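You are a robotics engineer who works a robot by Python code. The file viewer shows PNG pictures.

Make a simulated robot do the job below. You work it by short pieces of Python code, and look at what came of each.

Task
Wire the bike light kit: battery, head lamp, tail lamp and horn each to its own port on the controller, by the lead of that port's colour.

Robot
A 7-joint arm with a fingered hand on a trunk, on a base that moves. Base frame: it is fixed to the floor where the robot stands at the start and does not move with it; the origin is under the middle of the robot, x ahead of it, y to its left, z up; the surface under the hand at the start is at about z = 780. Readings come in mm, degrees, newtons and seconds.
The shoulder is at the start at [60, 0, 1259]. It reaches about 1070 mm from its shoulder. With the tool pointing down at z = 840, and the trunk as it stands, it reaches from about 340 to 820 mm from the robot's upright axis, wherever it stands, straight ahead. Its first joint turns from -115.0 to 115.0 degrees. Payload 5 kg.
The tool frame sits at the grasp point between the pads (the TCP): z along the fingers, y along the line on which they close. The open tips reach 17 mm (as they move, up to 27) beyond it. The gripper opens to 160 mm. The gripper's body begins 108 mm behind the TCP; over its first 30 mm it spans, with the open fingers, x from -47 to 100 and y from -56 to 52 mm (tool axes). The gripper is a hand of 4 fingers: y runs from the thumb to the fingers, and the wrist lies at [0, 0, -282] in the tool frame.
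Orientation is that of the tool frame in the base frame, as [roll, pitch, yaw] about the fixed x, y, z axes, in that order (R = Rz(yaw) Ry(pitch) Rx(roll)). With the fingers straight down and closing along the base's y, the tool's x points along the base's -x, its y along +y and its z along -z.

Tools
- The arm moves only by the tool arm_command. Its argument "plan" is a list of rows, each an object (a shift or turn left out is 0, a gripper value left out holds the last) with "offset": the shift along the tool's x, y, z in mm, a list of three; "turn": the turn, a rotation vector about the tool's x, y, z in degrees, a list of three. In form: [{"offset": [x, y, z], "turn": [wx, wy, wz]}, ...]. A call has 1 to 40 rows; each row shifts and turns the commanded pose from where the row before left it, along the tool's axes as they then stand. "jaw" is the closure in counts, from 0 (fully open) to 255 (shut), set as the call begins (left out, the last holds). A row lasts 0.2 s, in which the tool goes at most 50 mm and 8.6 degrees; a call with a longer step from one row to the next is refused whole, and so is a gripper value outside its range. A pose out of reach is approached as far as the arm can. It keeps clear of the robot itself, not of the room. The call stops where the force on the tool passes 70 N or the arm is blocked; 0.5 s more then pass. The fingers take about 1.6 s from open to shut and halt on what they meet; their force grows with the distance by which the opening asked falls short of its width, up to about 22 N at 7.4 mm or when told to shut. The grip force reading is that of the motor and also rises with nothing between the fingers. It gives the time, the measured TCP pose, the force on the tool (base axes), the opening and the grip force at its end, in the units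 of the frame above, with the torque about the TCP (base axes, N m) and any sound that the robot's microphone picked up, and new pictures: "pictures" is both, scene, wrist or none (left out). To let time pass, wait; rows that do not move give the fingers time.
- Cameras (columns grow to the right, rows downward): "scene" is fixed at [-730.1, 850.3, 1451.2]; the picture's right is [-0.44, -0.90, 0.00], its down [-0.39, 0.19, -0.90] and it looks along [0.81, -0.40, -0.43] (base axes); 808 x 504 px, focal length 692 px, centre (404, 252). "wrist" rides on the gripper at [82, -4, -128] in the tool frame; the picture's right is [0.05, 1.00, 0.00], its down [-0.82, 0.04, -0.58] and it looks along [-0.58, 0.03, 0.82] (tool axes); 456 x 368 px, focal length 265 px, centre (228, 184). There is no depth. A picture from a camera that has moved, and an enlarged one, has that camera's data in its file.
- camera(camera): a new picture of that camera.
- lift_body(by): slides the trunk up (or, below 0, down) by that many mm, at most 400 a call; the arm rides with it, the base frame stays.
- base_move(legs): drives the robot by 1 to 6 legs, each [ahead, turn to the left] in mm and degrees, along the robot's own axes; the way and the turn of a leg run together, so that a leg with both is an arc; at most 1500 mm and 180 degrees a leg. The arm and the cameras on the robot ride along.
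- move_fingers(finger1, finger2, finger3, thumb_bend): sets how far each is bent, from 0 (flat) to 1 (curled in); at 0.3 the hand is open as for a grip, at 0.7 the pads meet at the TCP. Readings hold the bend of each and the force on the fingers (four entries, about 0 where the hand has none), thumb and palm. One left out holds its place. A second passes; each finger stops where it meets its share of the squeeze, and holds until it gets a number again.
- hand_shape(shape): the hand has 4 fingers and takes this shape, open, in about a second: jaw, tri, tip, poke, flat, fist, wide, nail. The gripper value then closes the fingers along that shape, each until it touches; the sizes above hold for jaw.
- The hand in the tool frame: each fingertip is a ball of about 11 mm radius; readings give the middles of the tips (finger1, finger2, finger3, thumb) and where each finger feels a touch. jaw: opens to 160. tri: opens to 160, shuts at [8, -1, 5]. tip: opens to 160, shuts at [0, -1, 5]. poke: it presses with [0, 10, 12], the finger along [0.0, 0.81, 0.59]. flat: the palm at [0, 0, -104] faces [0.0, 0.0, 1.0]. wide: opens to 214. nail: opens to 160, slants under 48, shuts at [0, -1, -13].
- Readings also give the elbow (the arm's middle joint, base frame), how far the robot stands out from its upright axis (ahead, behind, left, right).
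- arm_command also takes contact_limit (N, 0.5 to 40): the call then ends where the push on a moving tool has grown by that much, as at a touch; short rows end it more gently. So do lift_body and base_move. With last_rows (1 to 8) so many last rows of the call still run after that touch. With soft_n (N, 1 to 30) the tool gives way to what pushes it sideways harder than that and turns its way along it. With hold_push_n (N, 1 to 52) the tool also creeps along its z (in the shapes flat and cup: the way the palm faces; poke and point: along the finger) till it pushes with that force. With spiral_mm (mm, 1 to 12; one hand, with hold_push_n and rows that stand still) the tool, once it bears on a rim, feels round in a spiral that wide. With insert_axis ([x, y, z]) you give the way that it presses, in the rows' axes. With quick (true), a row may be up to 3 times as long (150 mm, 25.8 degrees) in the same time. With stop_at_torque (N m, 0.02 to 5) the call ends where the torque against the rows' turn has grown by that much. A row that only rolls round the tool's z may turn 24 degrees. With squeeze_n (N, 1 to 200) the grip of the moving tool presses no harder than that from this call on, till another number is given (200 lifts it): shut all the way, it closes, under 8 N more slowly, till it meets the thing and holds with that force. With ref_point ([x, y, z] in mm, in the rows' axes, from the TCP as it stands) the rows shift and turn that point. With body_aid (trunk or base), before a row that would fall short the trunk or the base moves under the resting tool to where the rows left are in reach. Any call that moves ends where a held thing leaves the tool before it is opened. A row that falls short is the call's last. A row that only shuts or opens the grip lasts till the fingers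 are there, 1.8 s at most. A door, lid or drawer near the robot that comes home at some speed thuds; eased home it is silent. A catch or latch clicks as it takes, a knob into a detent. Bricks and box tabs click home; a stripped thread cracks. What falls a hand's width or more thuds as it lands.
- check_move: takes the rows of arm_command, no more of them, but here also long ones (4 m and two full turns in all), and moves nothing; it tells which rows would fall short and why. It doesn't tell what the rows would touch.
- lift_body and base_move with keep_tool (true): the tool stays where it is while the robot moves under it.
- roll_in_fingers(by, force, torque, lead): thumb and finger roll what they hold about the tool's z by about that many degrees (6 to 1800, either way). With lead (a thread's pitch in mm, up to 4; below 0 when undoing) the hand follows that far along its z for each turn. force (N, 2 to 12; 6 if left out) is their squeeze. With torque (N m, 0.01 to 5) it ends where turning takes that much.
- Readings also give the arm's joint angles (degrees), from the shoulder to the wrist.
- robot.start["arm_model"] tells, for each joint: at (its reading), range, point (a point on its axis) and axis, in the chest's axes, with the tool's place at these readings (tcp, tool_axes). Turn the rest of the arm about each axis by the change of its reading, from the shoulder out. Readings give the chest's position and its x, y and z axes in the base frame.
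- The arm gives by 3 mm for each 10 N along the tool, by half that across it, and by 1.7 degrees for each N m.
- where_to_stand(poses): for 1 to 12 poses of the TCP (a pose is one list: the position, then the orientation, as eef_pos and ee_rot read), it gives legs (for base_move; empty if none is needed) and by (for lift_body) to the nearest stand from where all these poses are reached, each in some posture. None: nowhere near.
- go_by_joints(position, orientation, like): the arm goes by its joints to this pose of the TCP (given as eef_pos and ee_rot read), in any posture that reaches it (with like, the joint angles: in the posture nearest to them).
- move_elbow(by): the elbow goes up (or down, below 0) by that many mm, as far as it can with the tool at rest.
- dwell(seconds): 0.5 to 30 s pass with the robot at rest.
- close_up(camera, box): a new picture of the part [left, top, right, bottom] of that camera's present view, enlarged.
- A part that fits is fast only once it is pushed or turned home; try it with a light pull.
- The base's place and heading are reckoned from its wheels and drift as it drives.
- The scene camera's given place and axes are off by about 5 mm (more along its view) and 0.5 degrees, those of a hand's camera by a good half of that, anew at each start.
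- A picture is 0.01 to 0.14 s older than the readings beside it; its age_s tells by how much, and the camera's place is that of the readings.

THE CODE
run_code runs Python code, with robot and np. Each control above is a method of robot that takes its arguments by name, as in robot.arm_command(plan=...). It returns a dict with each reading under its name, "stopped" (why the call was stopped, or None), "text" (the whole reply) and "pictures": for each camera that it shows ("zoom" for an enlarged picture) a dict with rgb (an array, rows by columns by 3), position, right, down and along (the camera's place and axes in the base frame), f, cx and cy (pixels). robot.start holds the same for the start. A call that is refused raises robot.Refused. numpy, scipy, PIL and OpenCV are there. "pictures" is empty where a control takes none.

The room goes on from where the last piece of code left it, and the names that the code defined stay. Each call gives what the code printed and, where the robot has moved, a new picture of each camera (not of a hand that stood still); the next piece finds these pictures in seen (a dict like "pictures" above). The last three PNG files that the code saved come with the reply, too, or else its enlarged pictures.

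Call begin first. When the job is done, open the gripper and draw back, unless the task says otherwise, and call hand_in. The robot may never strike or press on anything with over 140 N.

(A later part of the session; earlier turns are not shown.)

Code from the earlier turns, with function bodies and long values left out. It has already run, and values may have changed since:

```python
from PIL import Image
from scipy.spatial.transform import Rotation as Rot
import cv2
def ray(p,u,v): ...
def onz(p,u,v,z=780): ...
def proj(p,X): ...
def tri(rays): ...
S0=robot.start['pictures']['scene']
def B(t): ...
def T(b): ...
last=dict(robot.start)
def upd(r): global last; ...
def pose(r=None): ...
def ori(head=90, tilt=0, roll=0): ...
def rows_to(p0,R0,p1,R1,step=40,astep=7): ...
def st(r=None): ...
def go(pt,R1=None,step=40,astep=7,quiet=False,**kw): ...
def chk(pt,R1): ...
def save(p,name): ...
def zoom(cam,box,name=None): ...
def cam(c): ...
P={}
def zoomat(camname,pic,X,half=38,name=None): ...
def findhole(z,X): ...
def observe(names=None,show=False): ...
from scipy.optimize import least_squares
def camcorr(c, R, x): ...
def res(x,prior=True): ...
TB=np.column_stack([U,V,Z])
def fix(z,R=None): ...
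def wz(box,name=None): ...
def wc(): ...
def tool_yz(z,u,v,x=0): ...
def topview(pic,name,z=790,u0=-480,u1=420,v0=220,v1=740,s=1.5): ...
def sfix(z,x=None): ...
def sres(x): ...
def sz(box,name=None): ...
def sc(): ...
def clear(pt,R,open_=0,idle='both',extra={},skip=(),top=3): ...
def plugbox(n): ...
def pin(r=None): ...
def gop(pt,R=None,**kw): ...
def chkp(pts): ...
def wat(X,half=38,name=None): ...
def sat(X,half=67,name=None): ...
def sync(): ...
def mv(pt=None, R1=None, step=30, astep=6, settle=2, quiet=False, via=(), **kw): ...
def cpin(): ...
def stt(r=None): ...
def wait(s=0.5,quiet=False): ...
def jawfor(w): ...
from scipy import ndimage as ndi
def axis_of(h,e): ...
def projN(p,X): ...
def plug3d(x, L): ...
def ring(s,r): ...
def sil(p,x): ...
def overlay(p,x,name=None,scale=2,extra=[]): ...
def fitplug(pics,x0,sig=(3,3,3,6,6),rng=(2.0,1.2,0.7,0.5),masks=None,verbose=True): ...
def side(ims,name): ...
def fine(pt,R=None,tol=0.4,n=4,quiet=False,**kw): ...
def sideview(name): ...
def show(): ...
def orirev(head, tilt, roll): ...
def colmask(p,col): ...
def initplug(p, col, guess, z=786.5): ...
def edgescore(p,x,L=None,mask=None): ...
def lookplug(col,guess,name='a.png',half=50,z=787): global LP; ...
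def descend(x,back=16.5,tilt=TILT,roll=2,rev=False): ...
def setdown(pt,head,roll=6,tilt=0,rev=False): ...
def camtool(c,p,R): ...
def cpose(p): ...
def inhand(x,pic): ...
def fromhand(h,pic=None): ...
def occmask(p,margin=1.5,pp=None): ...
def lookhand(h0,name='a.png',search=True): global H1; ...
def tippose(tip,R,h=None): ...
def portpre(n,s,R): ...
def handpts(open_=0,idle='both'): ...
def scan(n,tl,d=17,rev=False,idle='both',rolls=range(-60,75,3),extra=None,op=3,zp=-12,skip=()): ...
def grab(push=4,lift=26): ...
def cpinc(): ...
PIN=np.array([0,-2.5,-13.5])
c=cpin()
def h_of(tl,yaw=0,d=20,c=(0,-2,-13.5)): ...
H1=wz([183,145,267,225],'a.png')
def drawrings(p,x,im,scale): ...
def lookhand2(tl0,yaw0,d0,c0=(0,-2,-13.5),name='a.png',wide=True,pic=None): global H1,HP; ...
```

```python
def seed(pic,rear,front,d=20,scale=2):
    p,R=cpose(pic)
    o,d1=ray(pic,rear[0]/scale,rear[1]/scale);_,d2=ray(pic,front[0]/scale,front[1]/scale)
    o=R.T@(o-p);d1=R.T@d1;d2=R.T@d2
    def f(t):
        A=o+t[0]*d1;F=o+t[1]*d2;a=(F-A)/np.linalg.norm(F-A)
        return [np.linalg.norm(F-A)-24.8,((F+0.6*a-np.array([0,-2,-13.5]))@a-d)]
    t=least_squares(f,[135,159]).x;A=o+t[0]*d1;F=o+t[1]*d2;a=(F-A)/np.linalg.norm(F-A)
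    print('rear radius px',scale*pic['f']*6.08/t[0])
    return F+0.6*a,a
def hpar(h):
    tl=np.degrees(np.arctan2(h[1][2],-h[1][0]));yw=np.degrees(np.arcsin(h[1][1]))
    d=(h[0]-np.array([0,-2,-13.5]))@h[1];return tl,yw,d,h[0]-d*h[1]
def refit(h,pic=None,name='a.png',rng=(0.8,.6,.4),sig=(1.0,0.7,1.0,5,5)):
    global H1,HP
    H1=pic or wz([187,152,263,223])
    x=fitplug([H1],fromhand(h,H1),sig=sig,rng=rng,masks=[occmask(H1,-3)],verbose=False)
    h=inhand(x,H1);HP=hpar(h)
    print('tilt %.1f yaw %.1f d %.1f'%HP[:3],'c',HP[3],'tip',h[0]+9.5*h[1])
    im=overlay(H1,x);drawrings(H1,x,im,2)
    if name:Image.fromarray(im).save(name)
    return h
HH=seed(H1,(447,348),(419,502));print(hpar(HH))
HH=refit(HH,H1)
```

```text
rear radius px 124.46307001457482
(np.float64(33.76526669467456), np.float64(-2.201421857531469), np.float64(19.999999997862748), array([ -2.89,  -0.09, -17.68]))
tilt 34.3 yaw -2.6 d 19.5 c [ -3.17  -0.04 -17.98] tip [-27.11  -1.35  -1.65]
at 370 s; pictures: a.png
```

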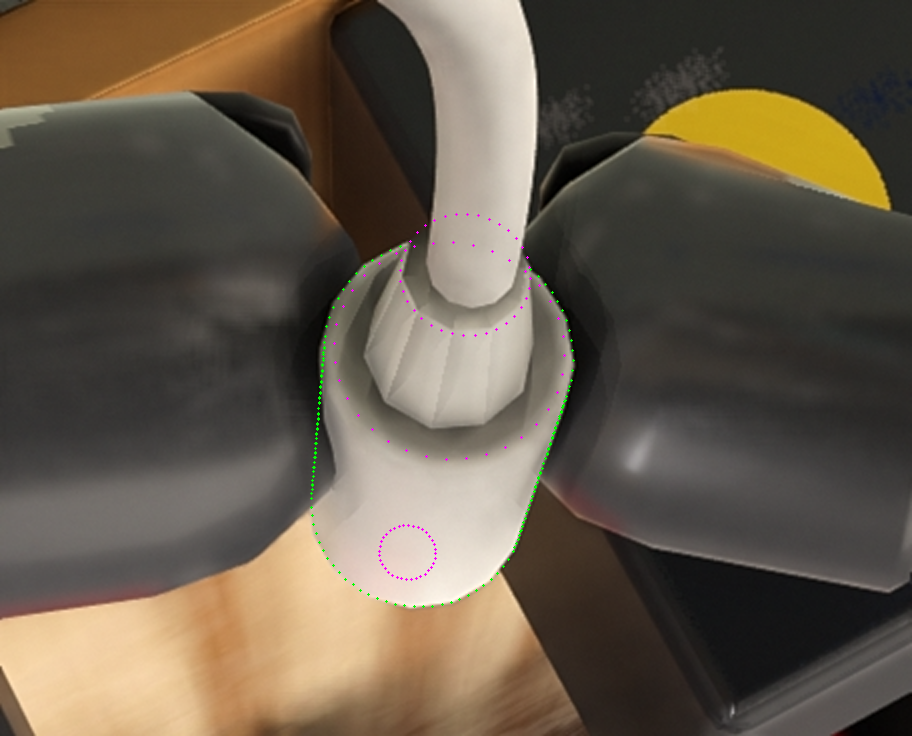

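```python
def oriplug(h,roll,head=90,elev=0):
    # tool orientation that puts the held plug's axis along head/elev, with that roll
    tl,yw,_,_=hpar(h)
    R=ori(head,tl,roll);a=R@h[1];w=axis_of(head,elev)
    c=np.cross(a,w);return Rot.from_rotvec(c/max(np.linalg.norm(c),1e-9)*np.arcsin(min(1,np.linalg.norm(c)))).as_matrix()@R
def scanh(n,h,rolls,extra={},elev=0,op=2):
    for rl in rolls:
        R=oriplug(h,rl,elev=elev);pt=T(P[n])-T(R@h[0])
        print(rl,clear(pt,R,op,'both',extra=extra,top=4))
scanh('cw',HH,range(42,58,3))
R=oriplug(HH,20)
chkp([([-60,520,1000],R),([-80,520,1290],R),([40,470,1290],R),([-60,450,1050],R),([-149,500,900],oriplug(HH,48)),([-149,620,830],oriplug(HH,48))])
```

```text
42 [(-10.6, 'lamp0', 'f3'), (-8.1, 'lamp1', 'f3'), (-4.0, 'lamp2', 'f3'), (1.3, 'lamp3', 'f3')]
45 [(-6.0, 'lamp0', 'f3'), (-4.7, 'lamp1', 'f3'), (-0.7, 'lamp2', 'f3'), (0.9, 'board', 'th')]
48 [(-1.2, 'lamp1', 'f3'), (-1.0, 'lamp0', 'f3'), (0.5, 'board', 'th'), (2.9, 'lamp2', 'f3')]
51 [(-0.1, 'table', 'th'), (0.3, 'board', 'th'), (3.2, 'lamp1', 'f3'), (4.1, 'lamp0', 'f3')]
54 [(-3.6, 'table', 'th'), (0.3, 'board', 'th'), (6.8, 'ctl', 'th'), (7.9, 'lamp1', 'f3')]
57 [(-6.9, 'table', 'th'), (0.1, 'board', 'th'), (6.8, 'ctl', 'th'), (8.5, 'ctl', 'f2')]
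14 would fall short: row 9, 10, 11, 12, 13 (row 9: joint 4 at its end (1 is at the shoulder); short by 62.0 mm and 0.0 degrees; another posture of the arm reaches the last pose; with body_aid the robot looks for a place from which the rows are in reach)
at 370 s; pictures: scene, wrist
```

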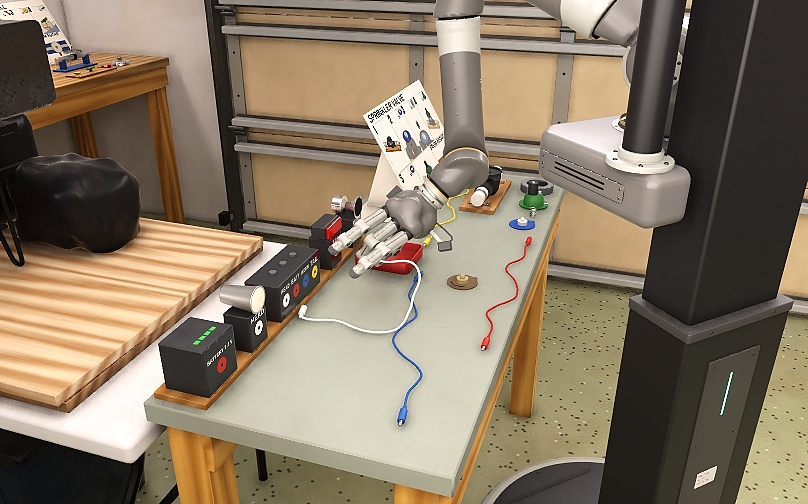

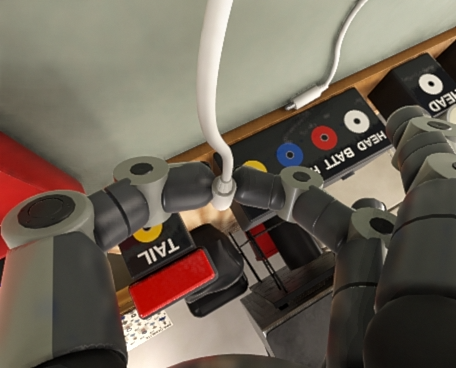

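```python
R0_=ori(90,0,10);RI=oriplug(HH,49.5)
chkp([([-60,540,1000],R0_),([-80,560,1290],R0_),([40,520,1290],R0_),([-60,500,1050],R0_),([-149,540,900],oriplug(HH,30)),([-149,560,835],RI),([-149,620,830],RI)])
chkp([([-149,540,900],oriplug(HH,30)),([-149,560,835],RI),([-149,620,830],RI)])
print(last['joint angles'],last['elbow'])
```

```text
14 every row is in reach

4 every row is in reach

[-30.0, 58.3, 0.4, 128.0, -27.4, -59.7, -36.9] [360.7, 176.5, 1428.5]
at 370 s; pictures: scene, wrist
```

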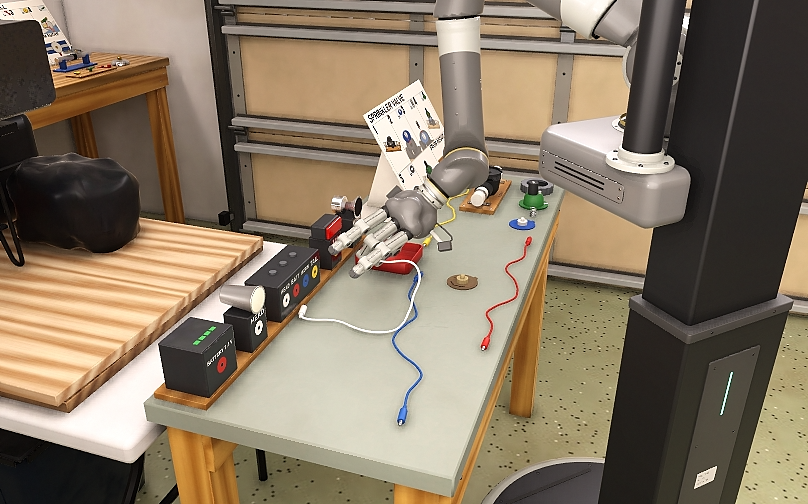

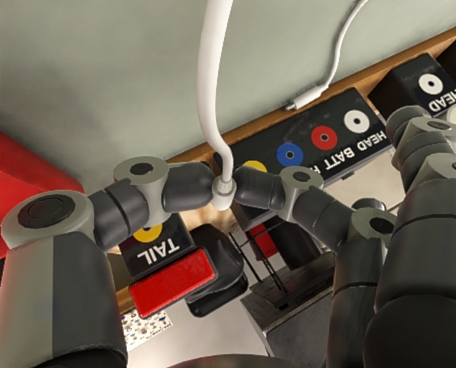

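```python
R1=oriplug(HH,10)
chkp([([-20,560,1000],R1),([-20,600,1270],R1),([40,580,1270],R1)])
mv([-20,560,1000],R1,step=12,astep=3);show()
mv([-20,590,1150],R1,step=12);show()
HH=refit(HH)
```

```text
6 every row is in reach

t 373.0 pin [-20.21 560.9  998.7 ] err [-0.27  0.85 -1.31] [-0.24  0.27  0.07] F [ 0.22 -0.63 -0.2 ] w 5.3 gf 10.1 ff [0.1, 8.9, 0.1, 0.0, 8.6, 0.0]  {'touch': [None, [-0.8, 4.7, -13.8], None, [-1.6, -7.4, -15.3]]}
nail [[30.3, 95.1, 4.9], [0.7, 11.3, -11.8], [-30.3, 94.5, 5.3], [0.3, -17.7, -13.5]] w 5.3 gf 10.1 [0.1, 8.9, 0.1, 0.0, 8.6, 0.0] [None, [-0.8, 4.7, -13.8], None, [-1.6, -7.4, -15.3]]
t 376.3 pin [ -21.34  593.22 1149.4 ] err [-1.42  3.15 -0.61] [-0.15  0.09  0.46] F [-0.15  0.85 -0.1 ] w 5.3 gf 9.9 ff [0.1, 9.0, 0.0, 0.0, 8.8, 0.0]  {'touch': [None, [-1.4, 3.3, -13.7], None, [-0.8, -6.3, -16.7]]}
nail [[30.3, 95.1, 4.9], [0.7, 11.3, -11.8], [-30.3, 94.5, 5.3], [0.3, -17.7, -13.5]] w 5.3 gf 9.9 [0.1, 9.0, 0.0, 0.0, 8.8, 0.0] [None, [-1.4, 3.3, -13.7], None, [-0.8, -6.3, -16.7]]
tilt 32.8 yaw -2.9 d 19.2 c [ -3.18   0.11 -18.24] tip [-27.29  -1.33  -2.72]
at 377 s; pictures: scene, wrist, a.png
```

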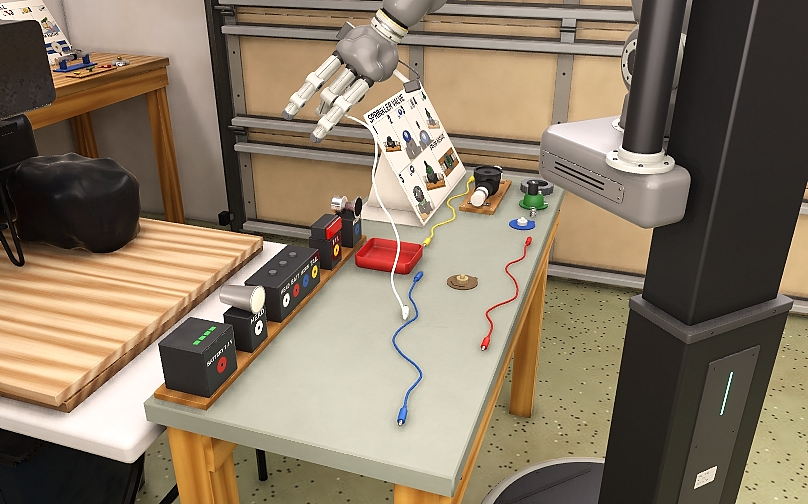

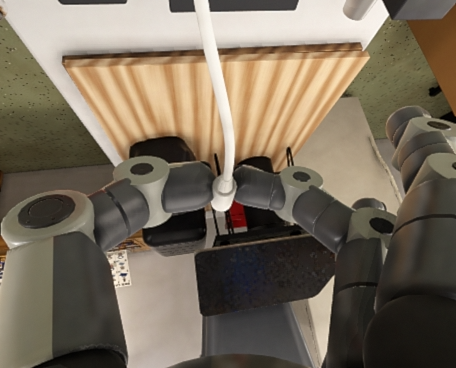

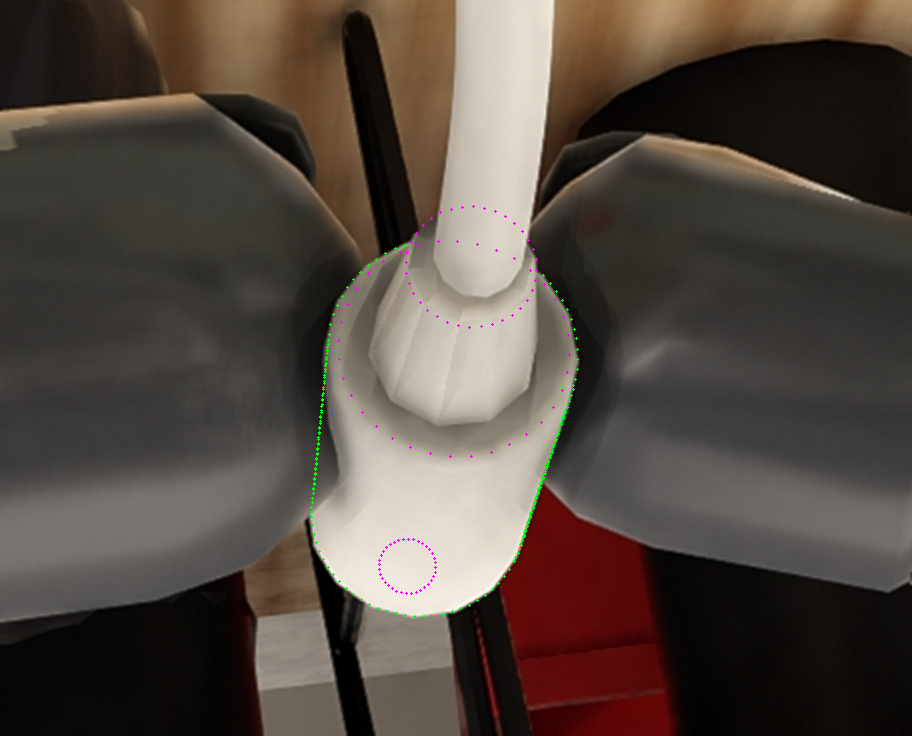

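```python
print(T(onz(sfix(S0),405,317,783)))
mv([-20,625,1185],R1,step=8);wait(1)
RI=oriplug(HH,49.5)
PW=portpre('cw',48,RI);print(PW)
chkp([([-120,580,1090],R1),([-200,540,960],oriplug(HH,25)),([-170,550,880],oriplug(HH,45)),(PW,RI)])
mv([-200,540,960],oriplug(HH,25),via=[([-120,580,1090],R1)],step=10,astep=3);show()
```

```text
[-60.27 438.49 783.  ]
t 380.1 pin [ -23.56  626.   1184.7 ] err [-3.64  0.94 -0.31] [-0.15  0.09  0.46] F [ 0.42  0.   -0.1 ] w 5.3 gf 9.6 ff [0.1, 8.9, 0.0, 0.0, 8.7, 0.0]  {'touch': [None, [-1.4, 4.5, -13.7], None, [-1.9, -6.9, -16.4]]}
t 381.4 pin [ -23.42  626.   1184.6 ] err [-3.5   0.94 -0.41] [-0.15  0.09  0.46] F [-0.99 -0.01 -0.3 ] w 5.3 gf 9.7 ff [0.1, 8.9, 0.1, 0.0, 8.8, 0.0]  {'touch': [None, [-0.4, 3.6, -13.9], None, [-2.8, -6.7, -16.0]]}
[-151.6   561.54  824.88]
6 every row is in reach

t 388.6 pin [-201.45  541.23  957.84] err [-1.45  1.15 -2.22] [-0.22 -0.26  0.36] F [ 0.07  0.07 -0.2 ] w 5.3 gf 9.2 ff [0.0, 8.9, 0.1, 0.0, 8.7, 0.0]  {'touch': [None, [-0.5, 4.2, -14.8], None, [-1.6, -6.4, -15.2]]}
nail [[30.3, 95.1, 4.9], [0.7, 11.3, -11.8], [-30.3, 94.5, 5.3], [0.3, -17.7, -13.5]] w 5.3 gf 9.2 [0.0, 8.9, 0.1, 0.0, 8.7, 0.0] [None, [-0.5, 4.2, -14.8], None, [-1.6, -6.4, -15.2]]
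at 389 s; pictures: scene, wrist
```

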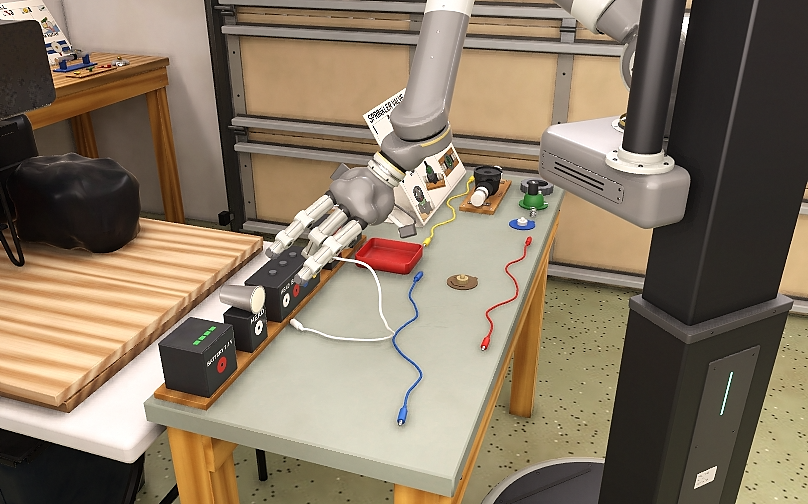

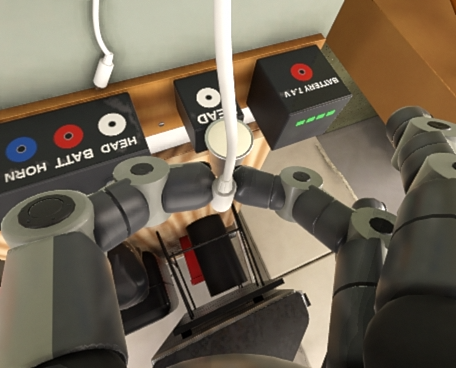

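```python
R2=oriplug(HH,10,head=25)
r=chkp([([-130,580,1180],R1),([-20,510,1180],R2),([-30,490,950],R2),([-170,500,900],oriplug(HH,25,head=70))])
if 'every row' in r['text']:
    mv([-20,510,1185],R2,via=[([-130,580,1180],R1)],step=12,astep=4);wait(1.5,True)
    mv([-30,490,960],R2,step=10);show()
```

```text
9 would fall short: row 9 (row 9: joint 5 at its end (1 is at the shoulder); short by 18.0 mm and 5.0 degrees; another posture of the arm reaches the last pose; with body_aid the robot looks for a place from which the rows are in reach)
at 389 s; pictures: scene, wrist
```

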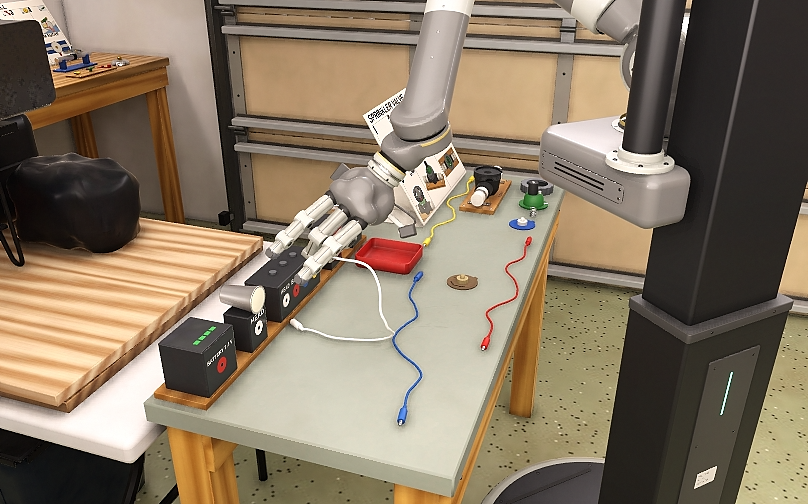

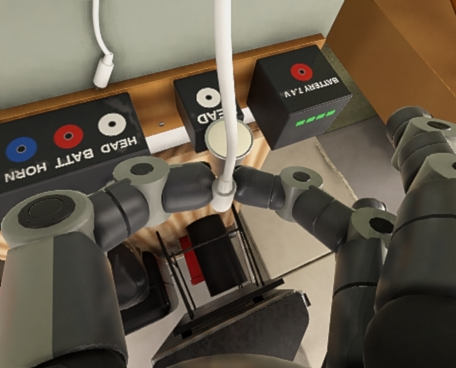

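```python
r=upd(robot.base_move(legs=[[-200,0]],keep_tool=True));print(r['text'])
sync();show()
```

```text
t: 393.4
eef_pos: [249.8, 534.5, 948.0]
ee_rot: [150.9, 30.4, -147.8]
wrist_force: [0.0, 0.4, 0.6]
torque: [0.01, 0.0, 0.04]
grip_width: 5.3
grip_force: 9.8
shape: nail
bend: [0.27, 0.74, 0.27, 0.59]
finger forces: [0.0, 8.7, 0.1, 0.1, 8.5, 0.0]
fingertips: [[30.3, 95.1, 4.9], [0.7, 11.3, -11.8], [-30.3, 94.5, 5.3], [0.3, -17.7, -13.5]]
touch: [-, [-1.3, 4.3, -14.2], -, [-2.7, -6.6, -15.6]]
joint angles: [-9.1, 56.5, 43.5, 110.8, -154.3, 9.5, 46.3]
elbow: [195.7, 80.3, 1445.8]
trunk travel left (down, up): [-868.0, 122.0]
robot x, y, heading: [-197.8, 2.2, 0.1]
stands out: [511.0, 302.0, 625.0, 345.0]
chest position: [-196.4, 1.8, 1259.5]
chest axes: [[1.0, 0.0022, -0.0003], [-0.0022, 1.0, -0.0001], [0.0003, 0.0001, 1.0]]
nail [[30.3, 95.1, 4.9], [0.7, 11.3, -11.8], [-30.3, 94.5, 5.3], [0.3, -17.7, -13.5]] w 5.3 gf 10.0 [0.0, 8.8, 0.1, 0.1, 8.5, 0.0] [None, [-1.0, 4.3, -13.8], None, [-1.1, -6.9, -15.3]]
at 394 s; pictures: scene, wrist
```

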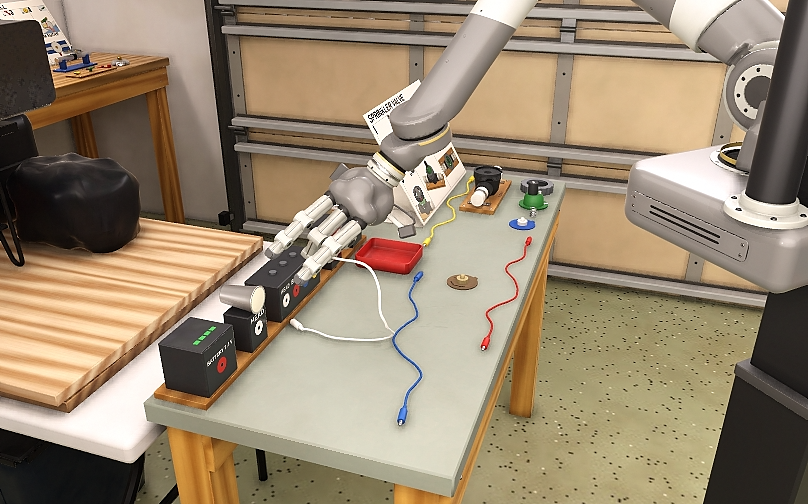

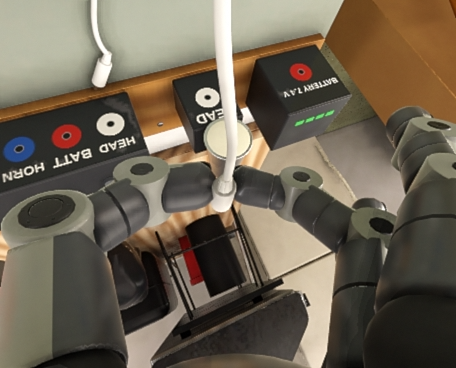

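```python
AM=robot.start['arm_model'];Q0=np.array(AM['at']);QR=np.array(AM['range']);AP=np.array(AM['point']);AA=np.array(AM['axis']);AA/=np.linalg.norm(AA,axis=1)[:,None]
def chest(r=None):
    r=r or last;return np.array(r['chest position']),np.array(r['chest axes']).T
def fk(q,allp=False):
    Rm=np.eye(3);t=np.zeros(3);pts=[]
    for i in range(7):
        pts.append(Rm@AP[i]+t)
        Ri=Rot.from_rotvec(AA[i]*np.radians(q[i]-Q0[i])).as_matrix()
        t=t+Rm@(AP[i]-Ri@AP[i]);Rm=Rm@Ri
    c,C=chest()
    p=c+C@(Rm@np.array(AM['tcp'])+t);R=C@Rm@np.array(AM['tool_axes']).T
    return (p,R,[c+C@x for x in pts]) if allp else (p,R)
p,R=fk(last['joint angles']);print(p-pose()[0],np.degrees(Rot.from_matrix(R@pose()[1].T).magnitude()))
def ik(pt,R,q0,w=0.02):
    p1=B(pt)-R@PIN
    def f(q):
        p,Rq=fk(q);return np.concatenate([p-p1,np.degrees(Rot.from_matrix(Rq@R.T).as_rotvec())*5,(q-q0)*w])
    s=least_squares(f,np.clip(q0,QR[:,0]+1,QR[:,1]-1),bounds=(QR[:,0],QR[:,1]));return s.x,np.abs(s.fun[:6]).max()
np.set_printoptions(precision=1)
for nm,pt,R in [('now',pin(),pose()[1]),('cw',[-149,620,830],oriplug(HH,49)),('rim',[103,545,813],ori(90,44,7)),('db',[191,620,830],ori(90,40,40)),('dr',[-365,620,830],ori(90,10,10))]:
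    for q0 in ([-45,50,0,100,0,0,-80],[-20,60,40,100,-60,20,-60],[-70,60,-40,100,60,20,-120],[-90,70,-70,100,60,40,-120]):
        q,e=ik(pt,R,np.array(q0,float));print(nm,q,round(e,1),'elbow',T(fk(q,True)[2][3]))
np.set_printoptions(precision=2)
```

```text
[-0.59 -0.09  0.35] 0.13801030648988977
now [-15.   52.6  35.7 110.8 -13.1  -8.7 -81.2] 0.0 elbow [  42.4  200.2 1469.1]
now [-20.2  50.   29.2 110.8 -37.2 -11.3 -52.1] 0.0 elbow [  14.9  202.6 1481.8]
now [  -9.4   56.3   42.9  110.8   26.7   -9.2 -125.2] 0.0 elbow [  73.9  196.6 1450. ]
now [-102.3  109.1  -89.1  110.8  111.9  113.5 -172. ] 0.0 elbow [-386.1  130.4 1132.5]
cw [-30.1  75.9   3.   79.6 -67.1 -55.6  16. ] 0.0 elbow [  -4.7  277.4 1315.3]
cw [-13.9  80.1  26.   79.6 -93.  -36.6  11.5] 0.0 elbow [  83.8  246.6 1291.3]
cw [  -3.6   87.    42.    79.6   46.    23.7 -172. ] 0.0 elbow [ 135.9  215.1 1250.4]
cw [ -77.3  116.9  -80.7   79.6  134.   113.9 -172. ] 0.0 elbow [-251.1  211.5 1078.7]
rim [ -9.2  67.5  10.7  99.1 -32.8 -32.  -69.8] 0.0 elbow [ 110.9  212.7 1371.7]
rim [ -5.5  68.3  14.9  99.1 -31.2 -29.4 -76.3] 0.0 elbow [ 128.6  201.7 1367.3]
rim [  10.6   75.4   34.3   99.1   -9.1  -20.2 -120.3] 0.0 elbow [ 203.1  142.2 1325.7]
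rim [ -76.4  143.6  -98.5   99.1  152.7   97.6 -172. ] 0.0 elbow [-188.5  122.8  951.6]
db [-15.4  87.1 -18.8  51.3 -67.4 -75.1  35.7] 0.0 elbow [ 101.6  237.7 1241.6]
db [  -2.9   85.9    8.2   51.3 -100.3  -60.4   34. ] 0.0 elbow [ 155.7  199.2 1247.9]
db [   3.2   87.5   21.4   51.3   33.1   54.3 -172. ] 0.0 elbow [ 179.1  177.  1239.5]
db [   3.2   87.5   21.4   51.3   33.1   54.3 -172. ] 0.0 elbow [ 179.   177.1 1239.5]
dr [-60.9  75.4   3.9  55.8  -6.4  42.2 -86.2] 0.0 elbow [-209.6  271.1 1319.1]
dr [-45.6  81.1  37.6  55.8 -57.4  48.8 -64.4] 0.0 elbow [-130.   290.1 1288.5]
dr [ -78.9   80.3  -35.    55.8   43.5   53.4 -112.9] 0.0 elbow [-298.4  234.6 1292.7]
dr [ -85.1   86.2  -51.7   55.8   59.5   62.7 -120. ] 0.0 elbow [-327.3  216.9 1261. ]
at 394 s; pictures: none, as the robot has not moved
```

```python
r=chkp([([-130,580,1180],R1),([-20,510,1180],R2),([-30,490,950],R2),([-170,500,900],oriplug(HH,25,head=70)),(PW,RI),(PW+[0,58,0],RI)])
r=chkp([([-170,550,1050],pose()[1])])
```

```text
12 every row is in reach

1 every row is in reach
at 394 s; pictures: scene, wrist
```

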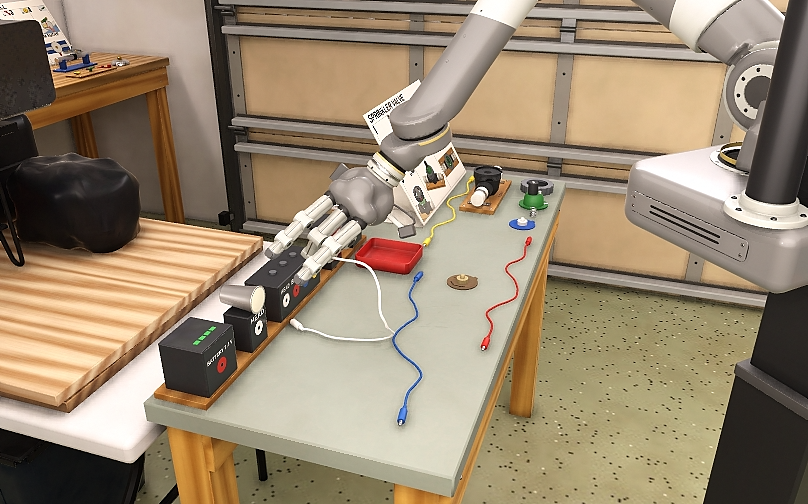

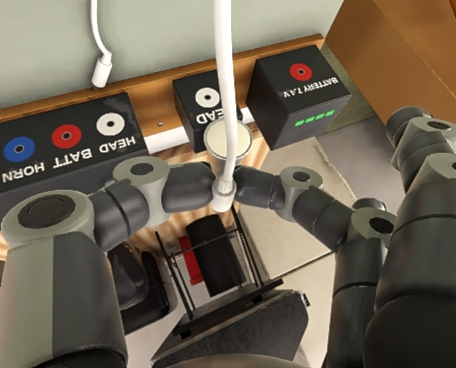

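```python
mv([-130,580,1180],R1,step=12,astep=4);print(last['joint angles'])
mv([-20,510,1185],R2,step=12,astep=4);wait(1.5,True);print(last['joint angles'])
mv([-30,490,980],R2,step=10);show();print(last['joint angles'])
```

```text
t 399.0 pin [-130.15  579.28 1179.86] err [-0.16 -0.69 -0.11] [ 0.15  0.07 -0.04] F [-0.    0.28  1.  ] w 5.0 gf 9.6 ff [0.1, 8.9, 0.0, 0.0, 8.7, 0.0]  {'touch': [None, [-1.6, 3.8, -14.7], None, [-1.7, -7.2, -16.2]]}
[-42.5, 22.5, 0.7, 104.3, -144.6, -24.1, 71.0]
t 403.5 pin [ -21.18  510.46 1185.28] err [-1.12  0.42  0.28] [-0.16 -0.27 -0.13] F [ 0.14  0.28 -0.3 ] w 4.3 gf 10.4 ff [0.0, 9.8, 0.1, 0.0, 9.1, 0.1]  {'touch': [None, [-1.0, 4.2, -14.0], None, [-2.3, -7.2, -15.5]]}
[-102.3, 42.4, -73.4, 106.8, -141.2, -39.5, 144.5]
t 409.9 pin [-28.22 490.91 981.37] err [1.82 0.9  1.38] [-0.08 -0.24  0.02] F [-0.49 -0.5  -0.8 ] w 4.3 gf 9.4 ff [0.1, 9.7, 0.0, 0.0, 9.3, 0.1]  {'touch': [None, [-1.9, 3.9, -14.9], None, [-2.1, -6.7, -15.9]]}
nail [[30.7, 94.5, 3.9], [0.7, 11.3, -11.8], [-30.4, 93.9, 5.3], [0.3, -17.7, -13.5]] w 4.3 gf 9.4 [0.1, 9.7, 0.0, 0.0, 9.3, 0.1] [None, [-1.9, 3.9, -14.9], None, [-2.1, -6.7, -15.9]]
[-90.4, 53.7, -50.4, 113.8, -131.5, -12.4, 131.0]
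at 410 s; pictures: scene, wrist
```

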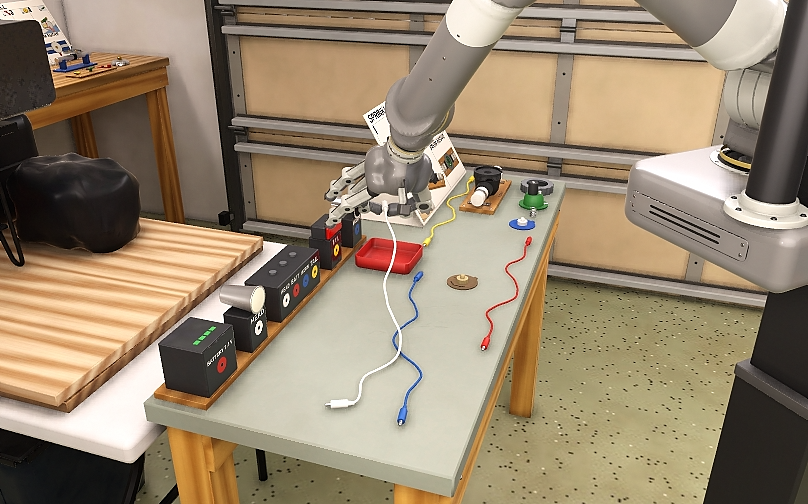

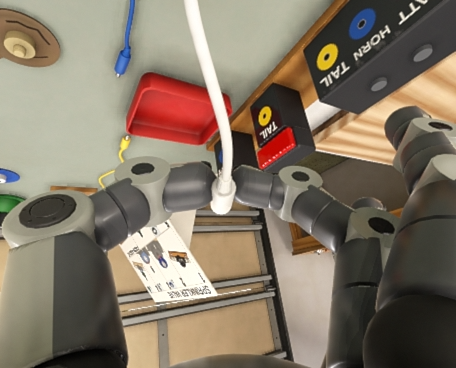

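```python
mv([-40,500,930],oriplug(HH,25,head=90),step=10,astep=3);print(last['joint angles'])
mv([-130,545,880],oriplug(HH,45),step=10,astep=3);print(last['joint angles']);show()
HH=refit(HH)
```

```text
t 415.6 pin [-38.87 499.32 930.16] err [ 1.18 -0.6   0.18] [ 0.23 -0.1  -0.29] F [0.49 0.08 0.8 ] w 4.2 gf 9.4 ff [0.1, 9.0, 0.0, 0.0, 8.9, 0.0]  {'touch': [None, [-0.1, 2.9, -14.2], None, [-0.5, -7.5, -16.1]]}
[13.9, 61.5, 46.2, 113.7, -165.0, 1.2, 41.8]
t 418.7 pin [-128.71  545.33  879.8 ] err [ 1.31  0.36 -0.2 ] [ 0.11 -0.08 -0.06] F [ 1.28 -0.55 -0.3 ] w 3.9 gf 10.4 ff [0.1, 8.6, 0.1, 0.1, 8.8, 0.1]  {'touch': [None, [-1.5, 3.4, -15.7], None, [-0.9, -6.6, -15.9]]}
[11.4, 81.8, 51.0, 100.6, -139.7, -8.3, 21.0]
nail [[29.7, 95.1, 4.9], [0.7, 11.3, -11.8], [-30.4, 93.9, 5.3], [-0.6, -17.3, -14.7]] w 3.9 gf 10.4 [0.1, 8.6, 0.1, 0.1, 8.8, 0.1] [None, [-1.5, 3.4, -15.7], None, [-0.9, -6.6, -15.9]]
tilt 39.3 yaw 0.0 d 17.9 c [ -4.19  -0.08 -18.63] tip [-25.45  -0.08  -1.26]
at 419 s; pictures: scene, wrist, a.png
```

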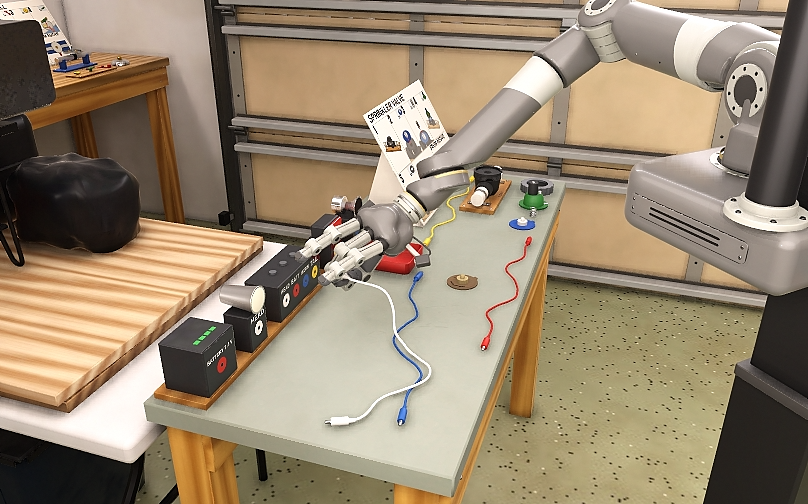

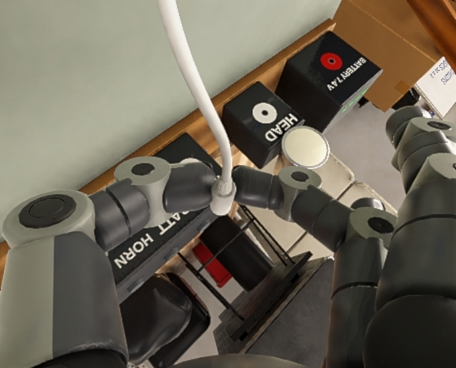

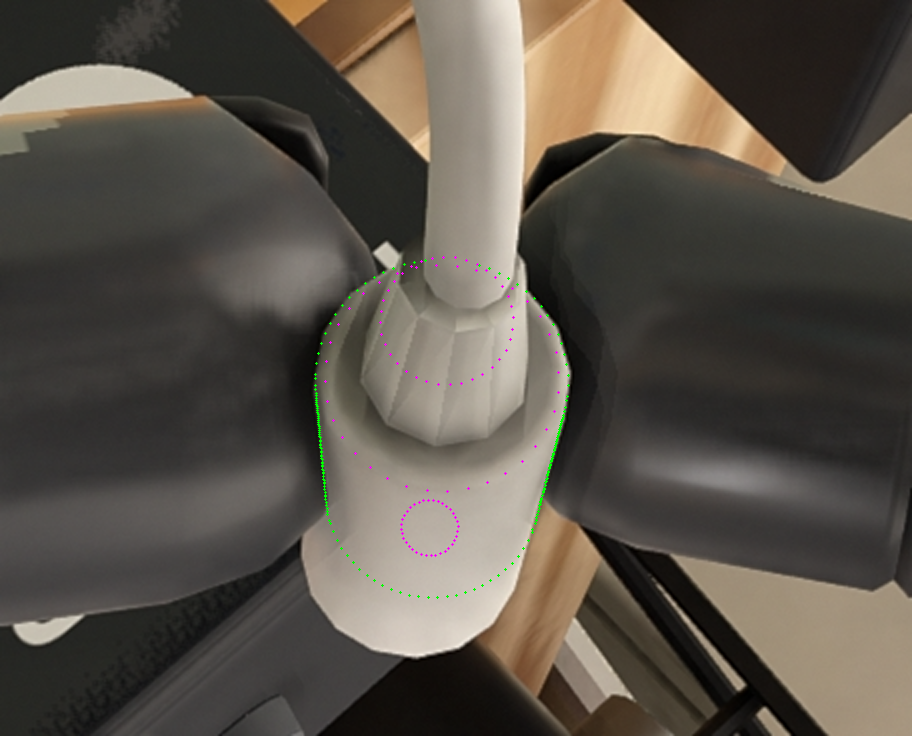

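```python
HH=seed(H1,(442,365),(412,548),d=19.5);print(hpar(HH))
HH=refit(HH,H1)
scanh('cw',HH,range(45,55,3),op=1)
scanh('dw',HH,range(33,45,3),op=1)
```

```text
rear radius px 125.75148669619547
(np.float64(29.584469508649384), np.float64(-2.3635660000772365), np.float64(19.49999999999998), array([ -3.41,  -0.35, -19.37]))
tilt 30.1 yaw -2.7 d 18.8 c [ -3.84  -0.27 -19.96] tip [-28.28  -1.58  -5.79]
45 [(-10.6, 'lamp0', 'f3'), (-8.2, 'lamp1', 'f3'), (-4.1, 'lamp2', 'f3'), (-0.3, 'board', 'th')]
48 [(-5.6, 'lamp0', 'f3'), (-4.8, 'lamp1', 'f3'), (-0.7, 'board', 'th'), (-0.7, 'lamp2', 'f3')]
51 [(-1.1, 'lamp1', 'f3'), (-0.9, 'board', 'th'), (-0.5, 'lamp0', 'f3'), (0.4, 'table', 'th')]
54 [(-3.0, 'table', 'th'), (-0.9, 'board', 'th'), (3.4, 'lamp1', 'f3'), (4.6, 'lamp0', 'f3')]
33 [(-11.0, 'bat', 'f3'), (2.8, 'board', 'th'), (2.8, 'lamp1', 'f3'), (4.0, 'lamp0', 'f3')]
36 [(-6.6, 'bat', 'f3'), (1.3, 'lamp1', 'f3'), (1.7, 'board', 'th'), (2.5, 'lamp2', 'f3')]
39 [(-2.3, 'bat', 'f3'), (-0.2, 'lamp1', 'f3'), (0.4, 'lamp2', 'f3'), (0.8, 'board', 'th')]
42 [(-1.3, 'lamp1', 'f3'), (-0.8, 'lamp2', 'f3'), (0.1, 'board', 'th'), (1.0, 'lamp3', 'f3')]
at 419 s; pictures: a.png
```

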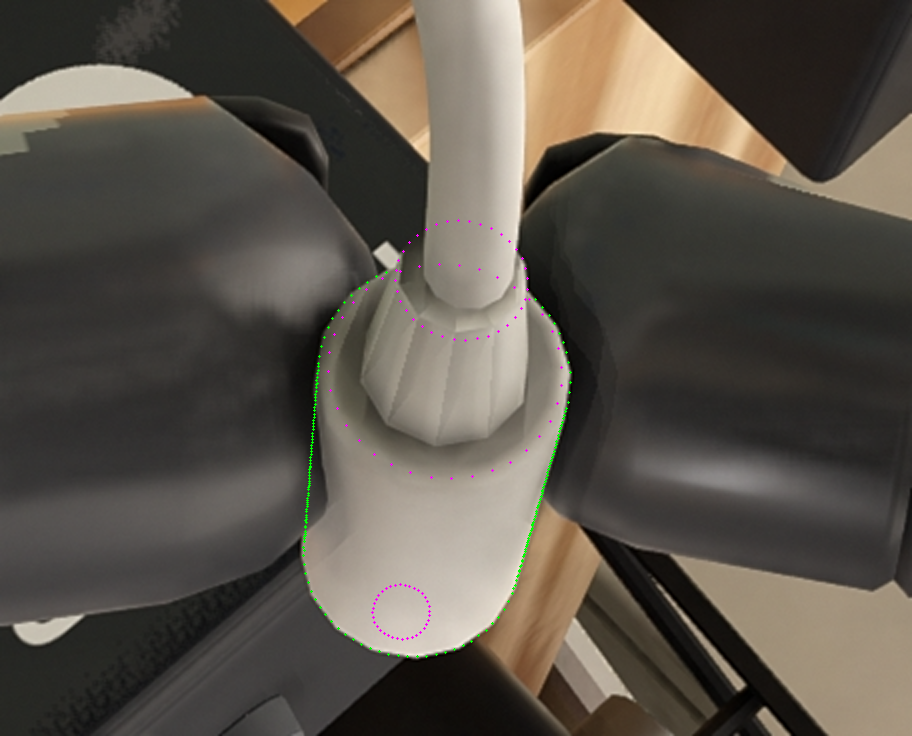

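```python
RI=oriplug(HH,51,elev=-1.5)
mv(portpre('cw',48,RI)+[0,0,8],RI,step=8,astep=2,contact_limit=5);wait();show()
RR=12.9
def plugmask(p,h,margin=1.0):
    x=fromhand(h,p);L,q,n,m=sil(p,x);m=cv2.dilate(m,np.ones((25,25),np.uint8))
    def f(qq):
        i=np.clip((qq*3).astype(int),0,[m.shape[1]-1,m.shape[0]-1]);return m[i[:,1],i[:,0]]==0
    return f
def fitring(p,t0,h=None,col=None,fitr=False,sv=0.8,rng=(4,2,1,.6),others=()):
    # ring centre in the table frame from its outer edge; v held near the face plane
    t=np.array([*t0,RR],float);ph=np.linspace(0,2*np.pi,180,endpoint=False)
    offs=[np.zeros(3)]+[np.array(o) for o in others]
    def pts(t,k=None):
        X=np.vstack([(t[:3]+o)+t[3]*np.column_stack([np.cos(ph),0*ph,np.sin(ph)]) for o in offs]);return projN(p,X@TB.T)
    om=occmask(p,1.0);pm=plugmask(p,h) if h is not None else (lambda q:np.ones(len(q),bool))
    val=cv2.GaussianBlur(p['rgb'].max(2).astype(np.float32),(0,0),0.8);H,W=val.shape
    for rg in rng:
        q=pts(t);t2=t.copy();t2[3]+=0.1;qo=pts(t2)
        tg=np.vstack([np.roll(a,-1,0)-np.roll(a,1,0) for a in np.split(q,len(offs))]);n=np.column_stack([tg[:,1],-tg[:,0]]);n/=np.linalg.norm(n,axis=1)[:,None];n*=np.sign(((qo-q)*n).sum(1))[:,None]
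        scl=p['f']/np.linalg.norm(B(t[:3])-p['position'])
        ts=np.arange(-rg*scl-1.5,rg*scl+1.51,0.5);S=q[:,None]+ts[None,:,None]*n[:,None]-0.5
        pr=ndi.map_coordinates(val,[S[...,1],S[...,0]],order=1,mode='nearest')
        g=pr[:,:-4]-pr[:,4:];tt=ts[2:-2];j=g.argmax(1);gm=g[np.arange(len(j)),j]
        e=q+tt[j][:,None]*n
        k=(gm>18)&(j>0)&(j<len(tt)-1)&om(None,e)&pm(e)&(e[:,0]>3)&(e[:,1]>3)&(e[:,0]<W-3)&(e[:,1]<H-3)
        def f(x):
            r=((pts(x)-e)*n).sum(1)[k]/scl/0.15*np.sqrt(min(1,40/max(1,k.sum())));c=0.7
            return np.concatenate([np.sign(r)*c*np.sqrt(np.log1p((r/c)**2)),[(x[0]-t0[0])/5,(x[1]-t0[1])/sv,(x[2]-t0[2])/5,(x[3]-RR)/(1 if fitr else 0.02)]])
        t=least_squares(f,t).x
    return t,pts(t),e[k]
def lookport(n,h,box=None,name='a.png',others=(),**kw):
    global PP
    pic=wc();u,v=proj(pic,P[n]+B(POFF))
    PP=wz(box or [u-55,min(v,215)-45,u+55,min(v,215)+44])
    t,q,e=fitring(PP,T(P[n])+POFF,h,others=others,**kw)
    im=overlay(PP,fromhand(h,PP))
    for a in q[::3]*2:cv2.circle(im,(int(a[0]),int(a[1])),1,(0,255,255),-1)
    for a in e*2:cv2.circle(im,(int(a[0]),int(a[1])),1,(255,0,0),-1)
    x=fromhand(h,PP);tip=x[:3]+9.5*T(axis_of(x[3],x[4]))
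    for X,c in((B(t[:3]),(0,255,255)),(B(tip),(255,0,255))):
        a=proj(PP,X)*2;cv2.drawMarker(im,(int(a[0]),int(a[1])),c,cv2.MARKER_CROSS,14,1)
    if name:Image.fromarray(im).save(name)
    print('ring',t,'n',len(e),'tip',tip,'head %.1f elev %.1f'%(x[3],x[4]),'ring-tip',t[:3]-tip)
    return t[:3]-tip,t,x
POFF=np.zeros(3)
HH=refit(HH,name='b.png')
e,t,x=lookport('cw',HH,fitr=True)
```

```text
t 421.4 pin [-151.43  561.15  832.26] err [ 2.   -0.65 -0.62] [ 0.12 -0.22 -0.01] F [ 0.01 -1.13 -0.2 ] w 3.9 gf 10.1 ff [0.0, 8.4, 0.0, 0.0, 8.8, 0.0]  {'touch': [None, [-1.2, 3.1, -15.3], None, [0.0, -7.1, -16.2]]}
t 421.9 pin [-151.5   561.36  832.26] err [ 1.92 -0.43 -0.62] [ 0.12 -0.22 -0.01] F [ 0.07 -0.21 -1.  ] w 3.9 gf 10.1 ff [0.0, 8.4, 0.0, 0.0, 8.8, 0.1]  {'touch': [None, [-0.7, 2.9, -15.3], None, [-1.0, -6.9, -16.1]]}
nail [[29.7, 95.1, 4.9], [0.7, 11.3, -11.8], [-30.4, 93.9, 5.3], [-0.6, -17.3, -14.7]] w 3.9 gf 10.1 [0.0, 8.4, 0.0, 0.0, 8.8, 0.1] [None, [-0.7, 2.9, -15.3], None, [-1.0, -6.9, -16.1]]
tilt 30.3 yaw -2.7 d 18.3 c [ -4.    -0.26 -20.18] tip [-27.96  -1.56  -6.16]
ring [-145.31  638.26  831.57   12.59] n 164 tip [-147.12  589.94  839.44] head 90.1 elev -1.7 ring-tip [ 1.81 48.32 -7.86]
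at 422 s; pictures: scene, wrist, b.png, a.png
```

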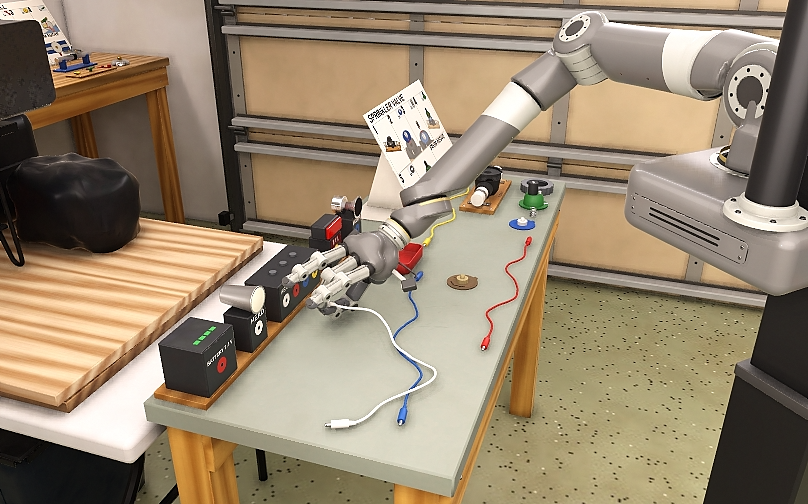

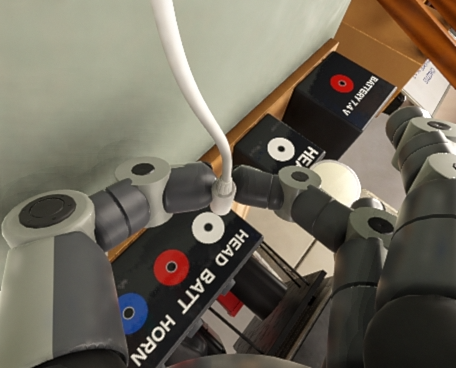

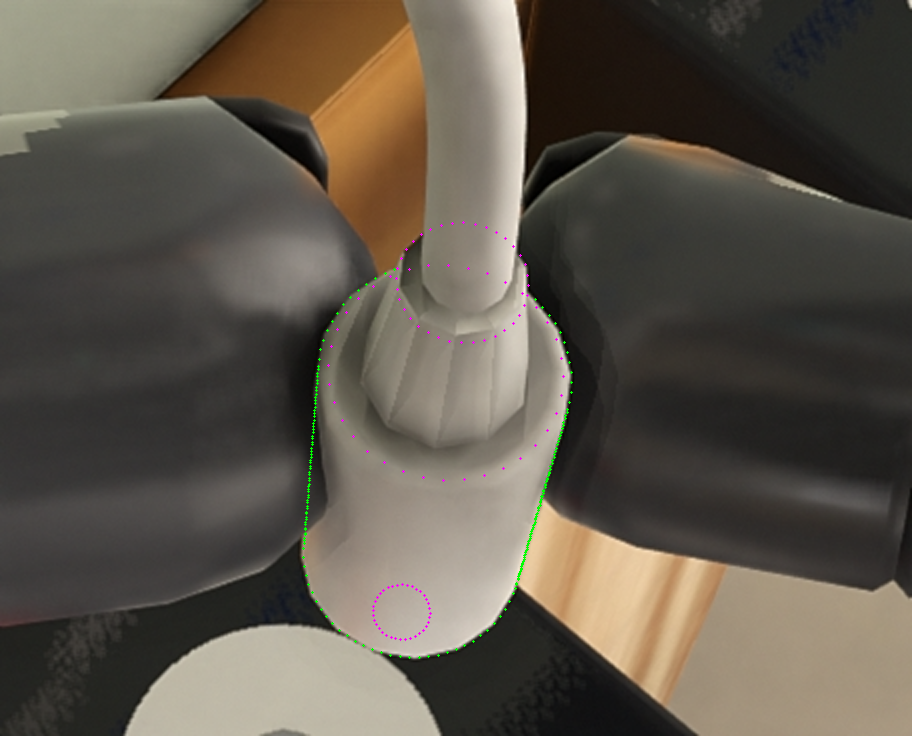

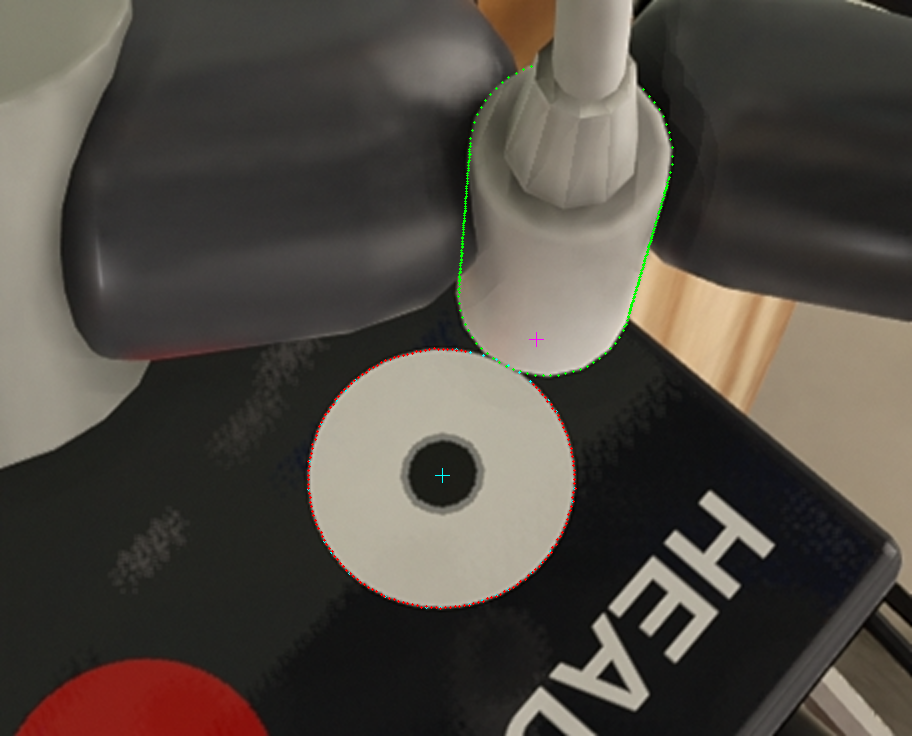

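```python
def register(names_,apply=True):
    pic=wc();ob=[]
    for n in names_:
        X=P[n]+B(POFF);z=fix(zoomat('wrist',pic,X,40));b=findhole(z,X)
        if b is not None:ob.append((n,z,b[1]))
    def f(x):
        o=[]
        for n,z,uv in ob:
            t=T(P[n]);t=t+x[:3]+np.array([0,np.radians(x[3])*(t[0]+100),0]);o+=list((proj(z,B(t))-uv)/z['f']*np.linalg.norm(B(t)-z['position']))
        return np.array(o+[x[3]/0.3*0.2])
    s=least_squares(f,[*POFF,0]);print([o[0] for o in ob],s.x,s.fun.round(2));return s.x
xo=register(['dr','dw','cw','cr','cb'])
```

```text
['dr', 'dw', 'cw', 'cr'] [3.1  1.68 0.79 0.11] [-0.24 -0.07  0.1  -0.13  0.17  0.03 -0.    0.18  0.08]
at 422 s; pictures: 552_zoom.png, 553_zoom.png, 554_zoom.png
```

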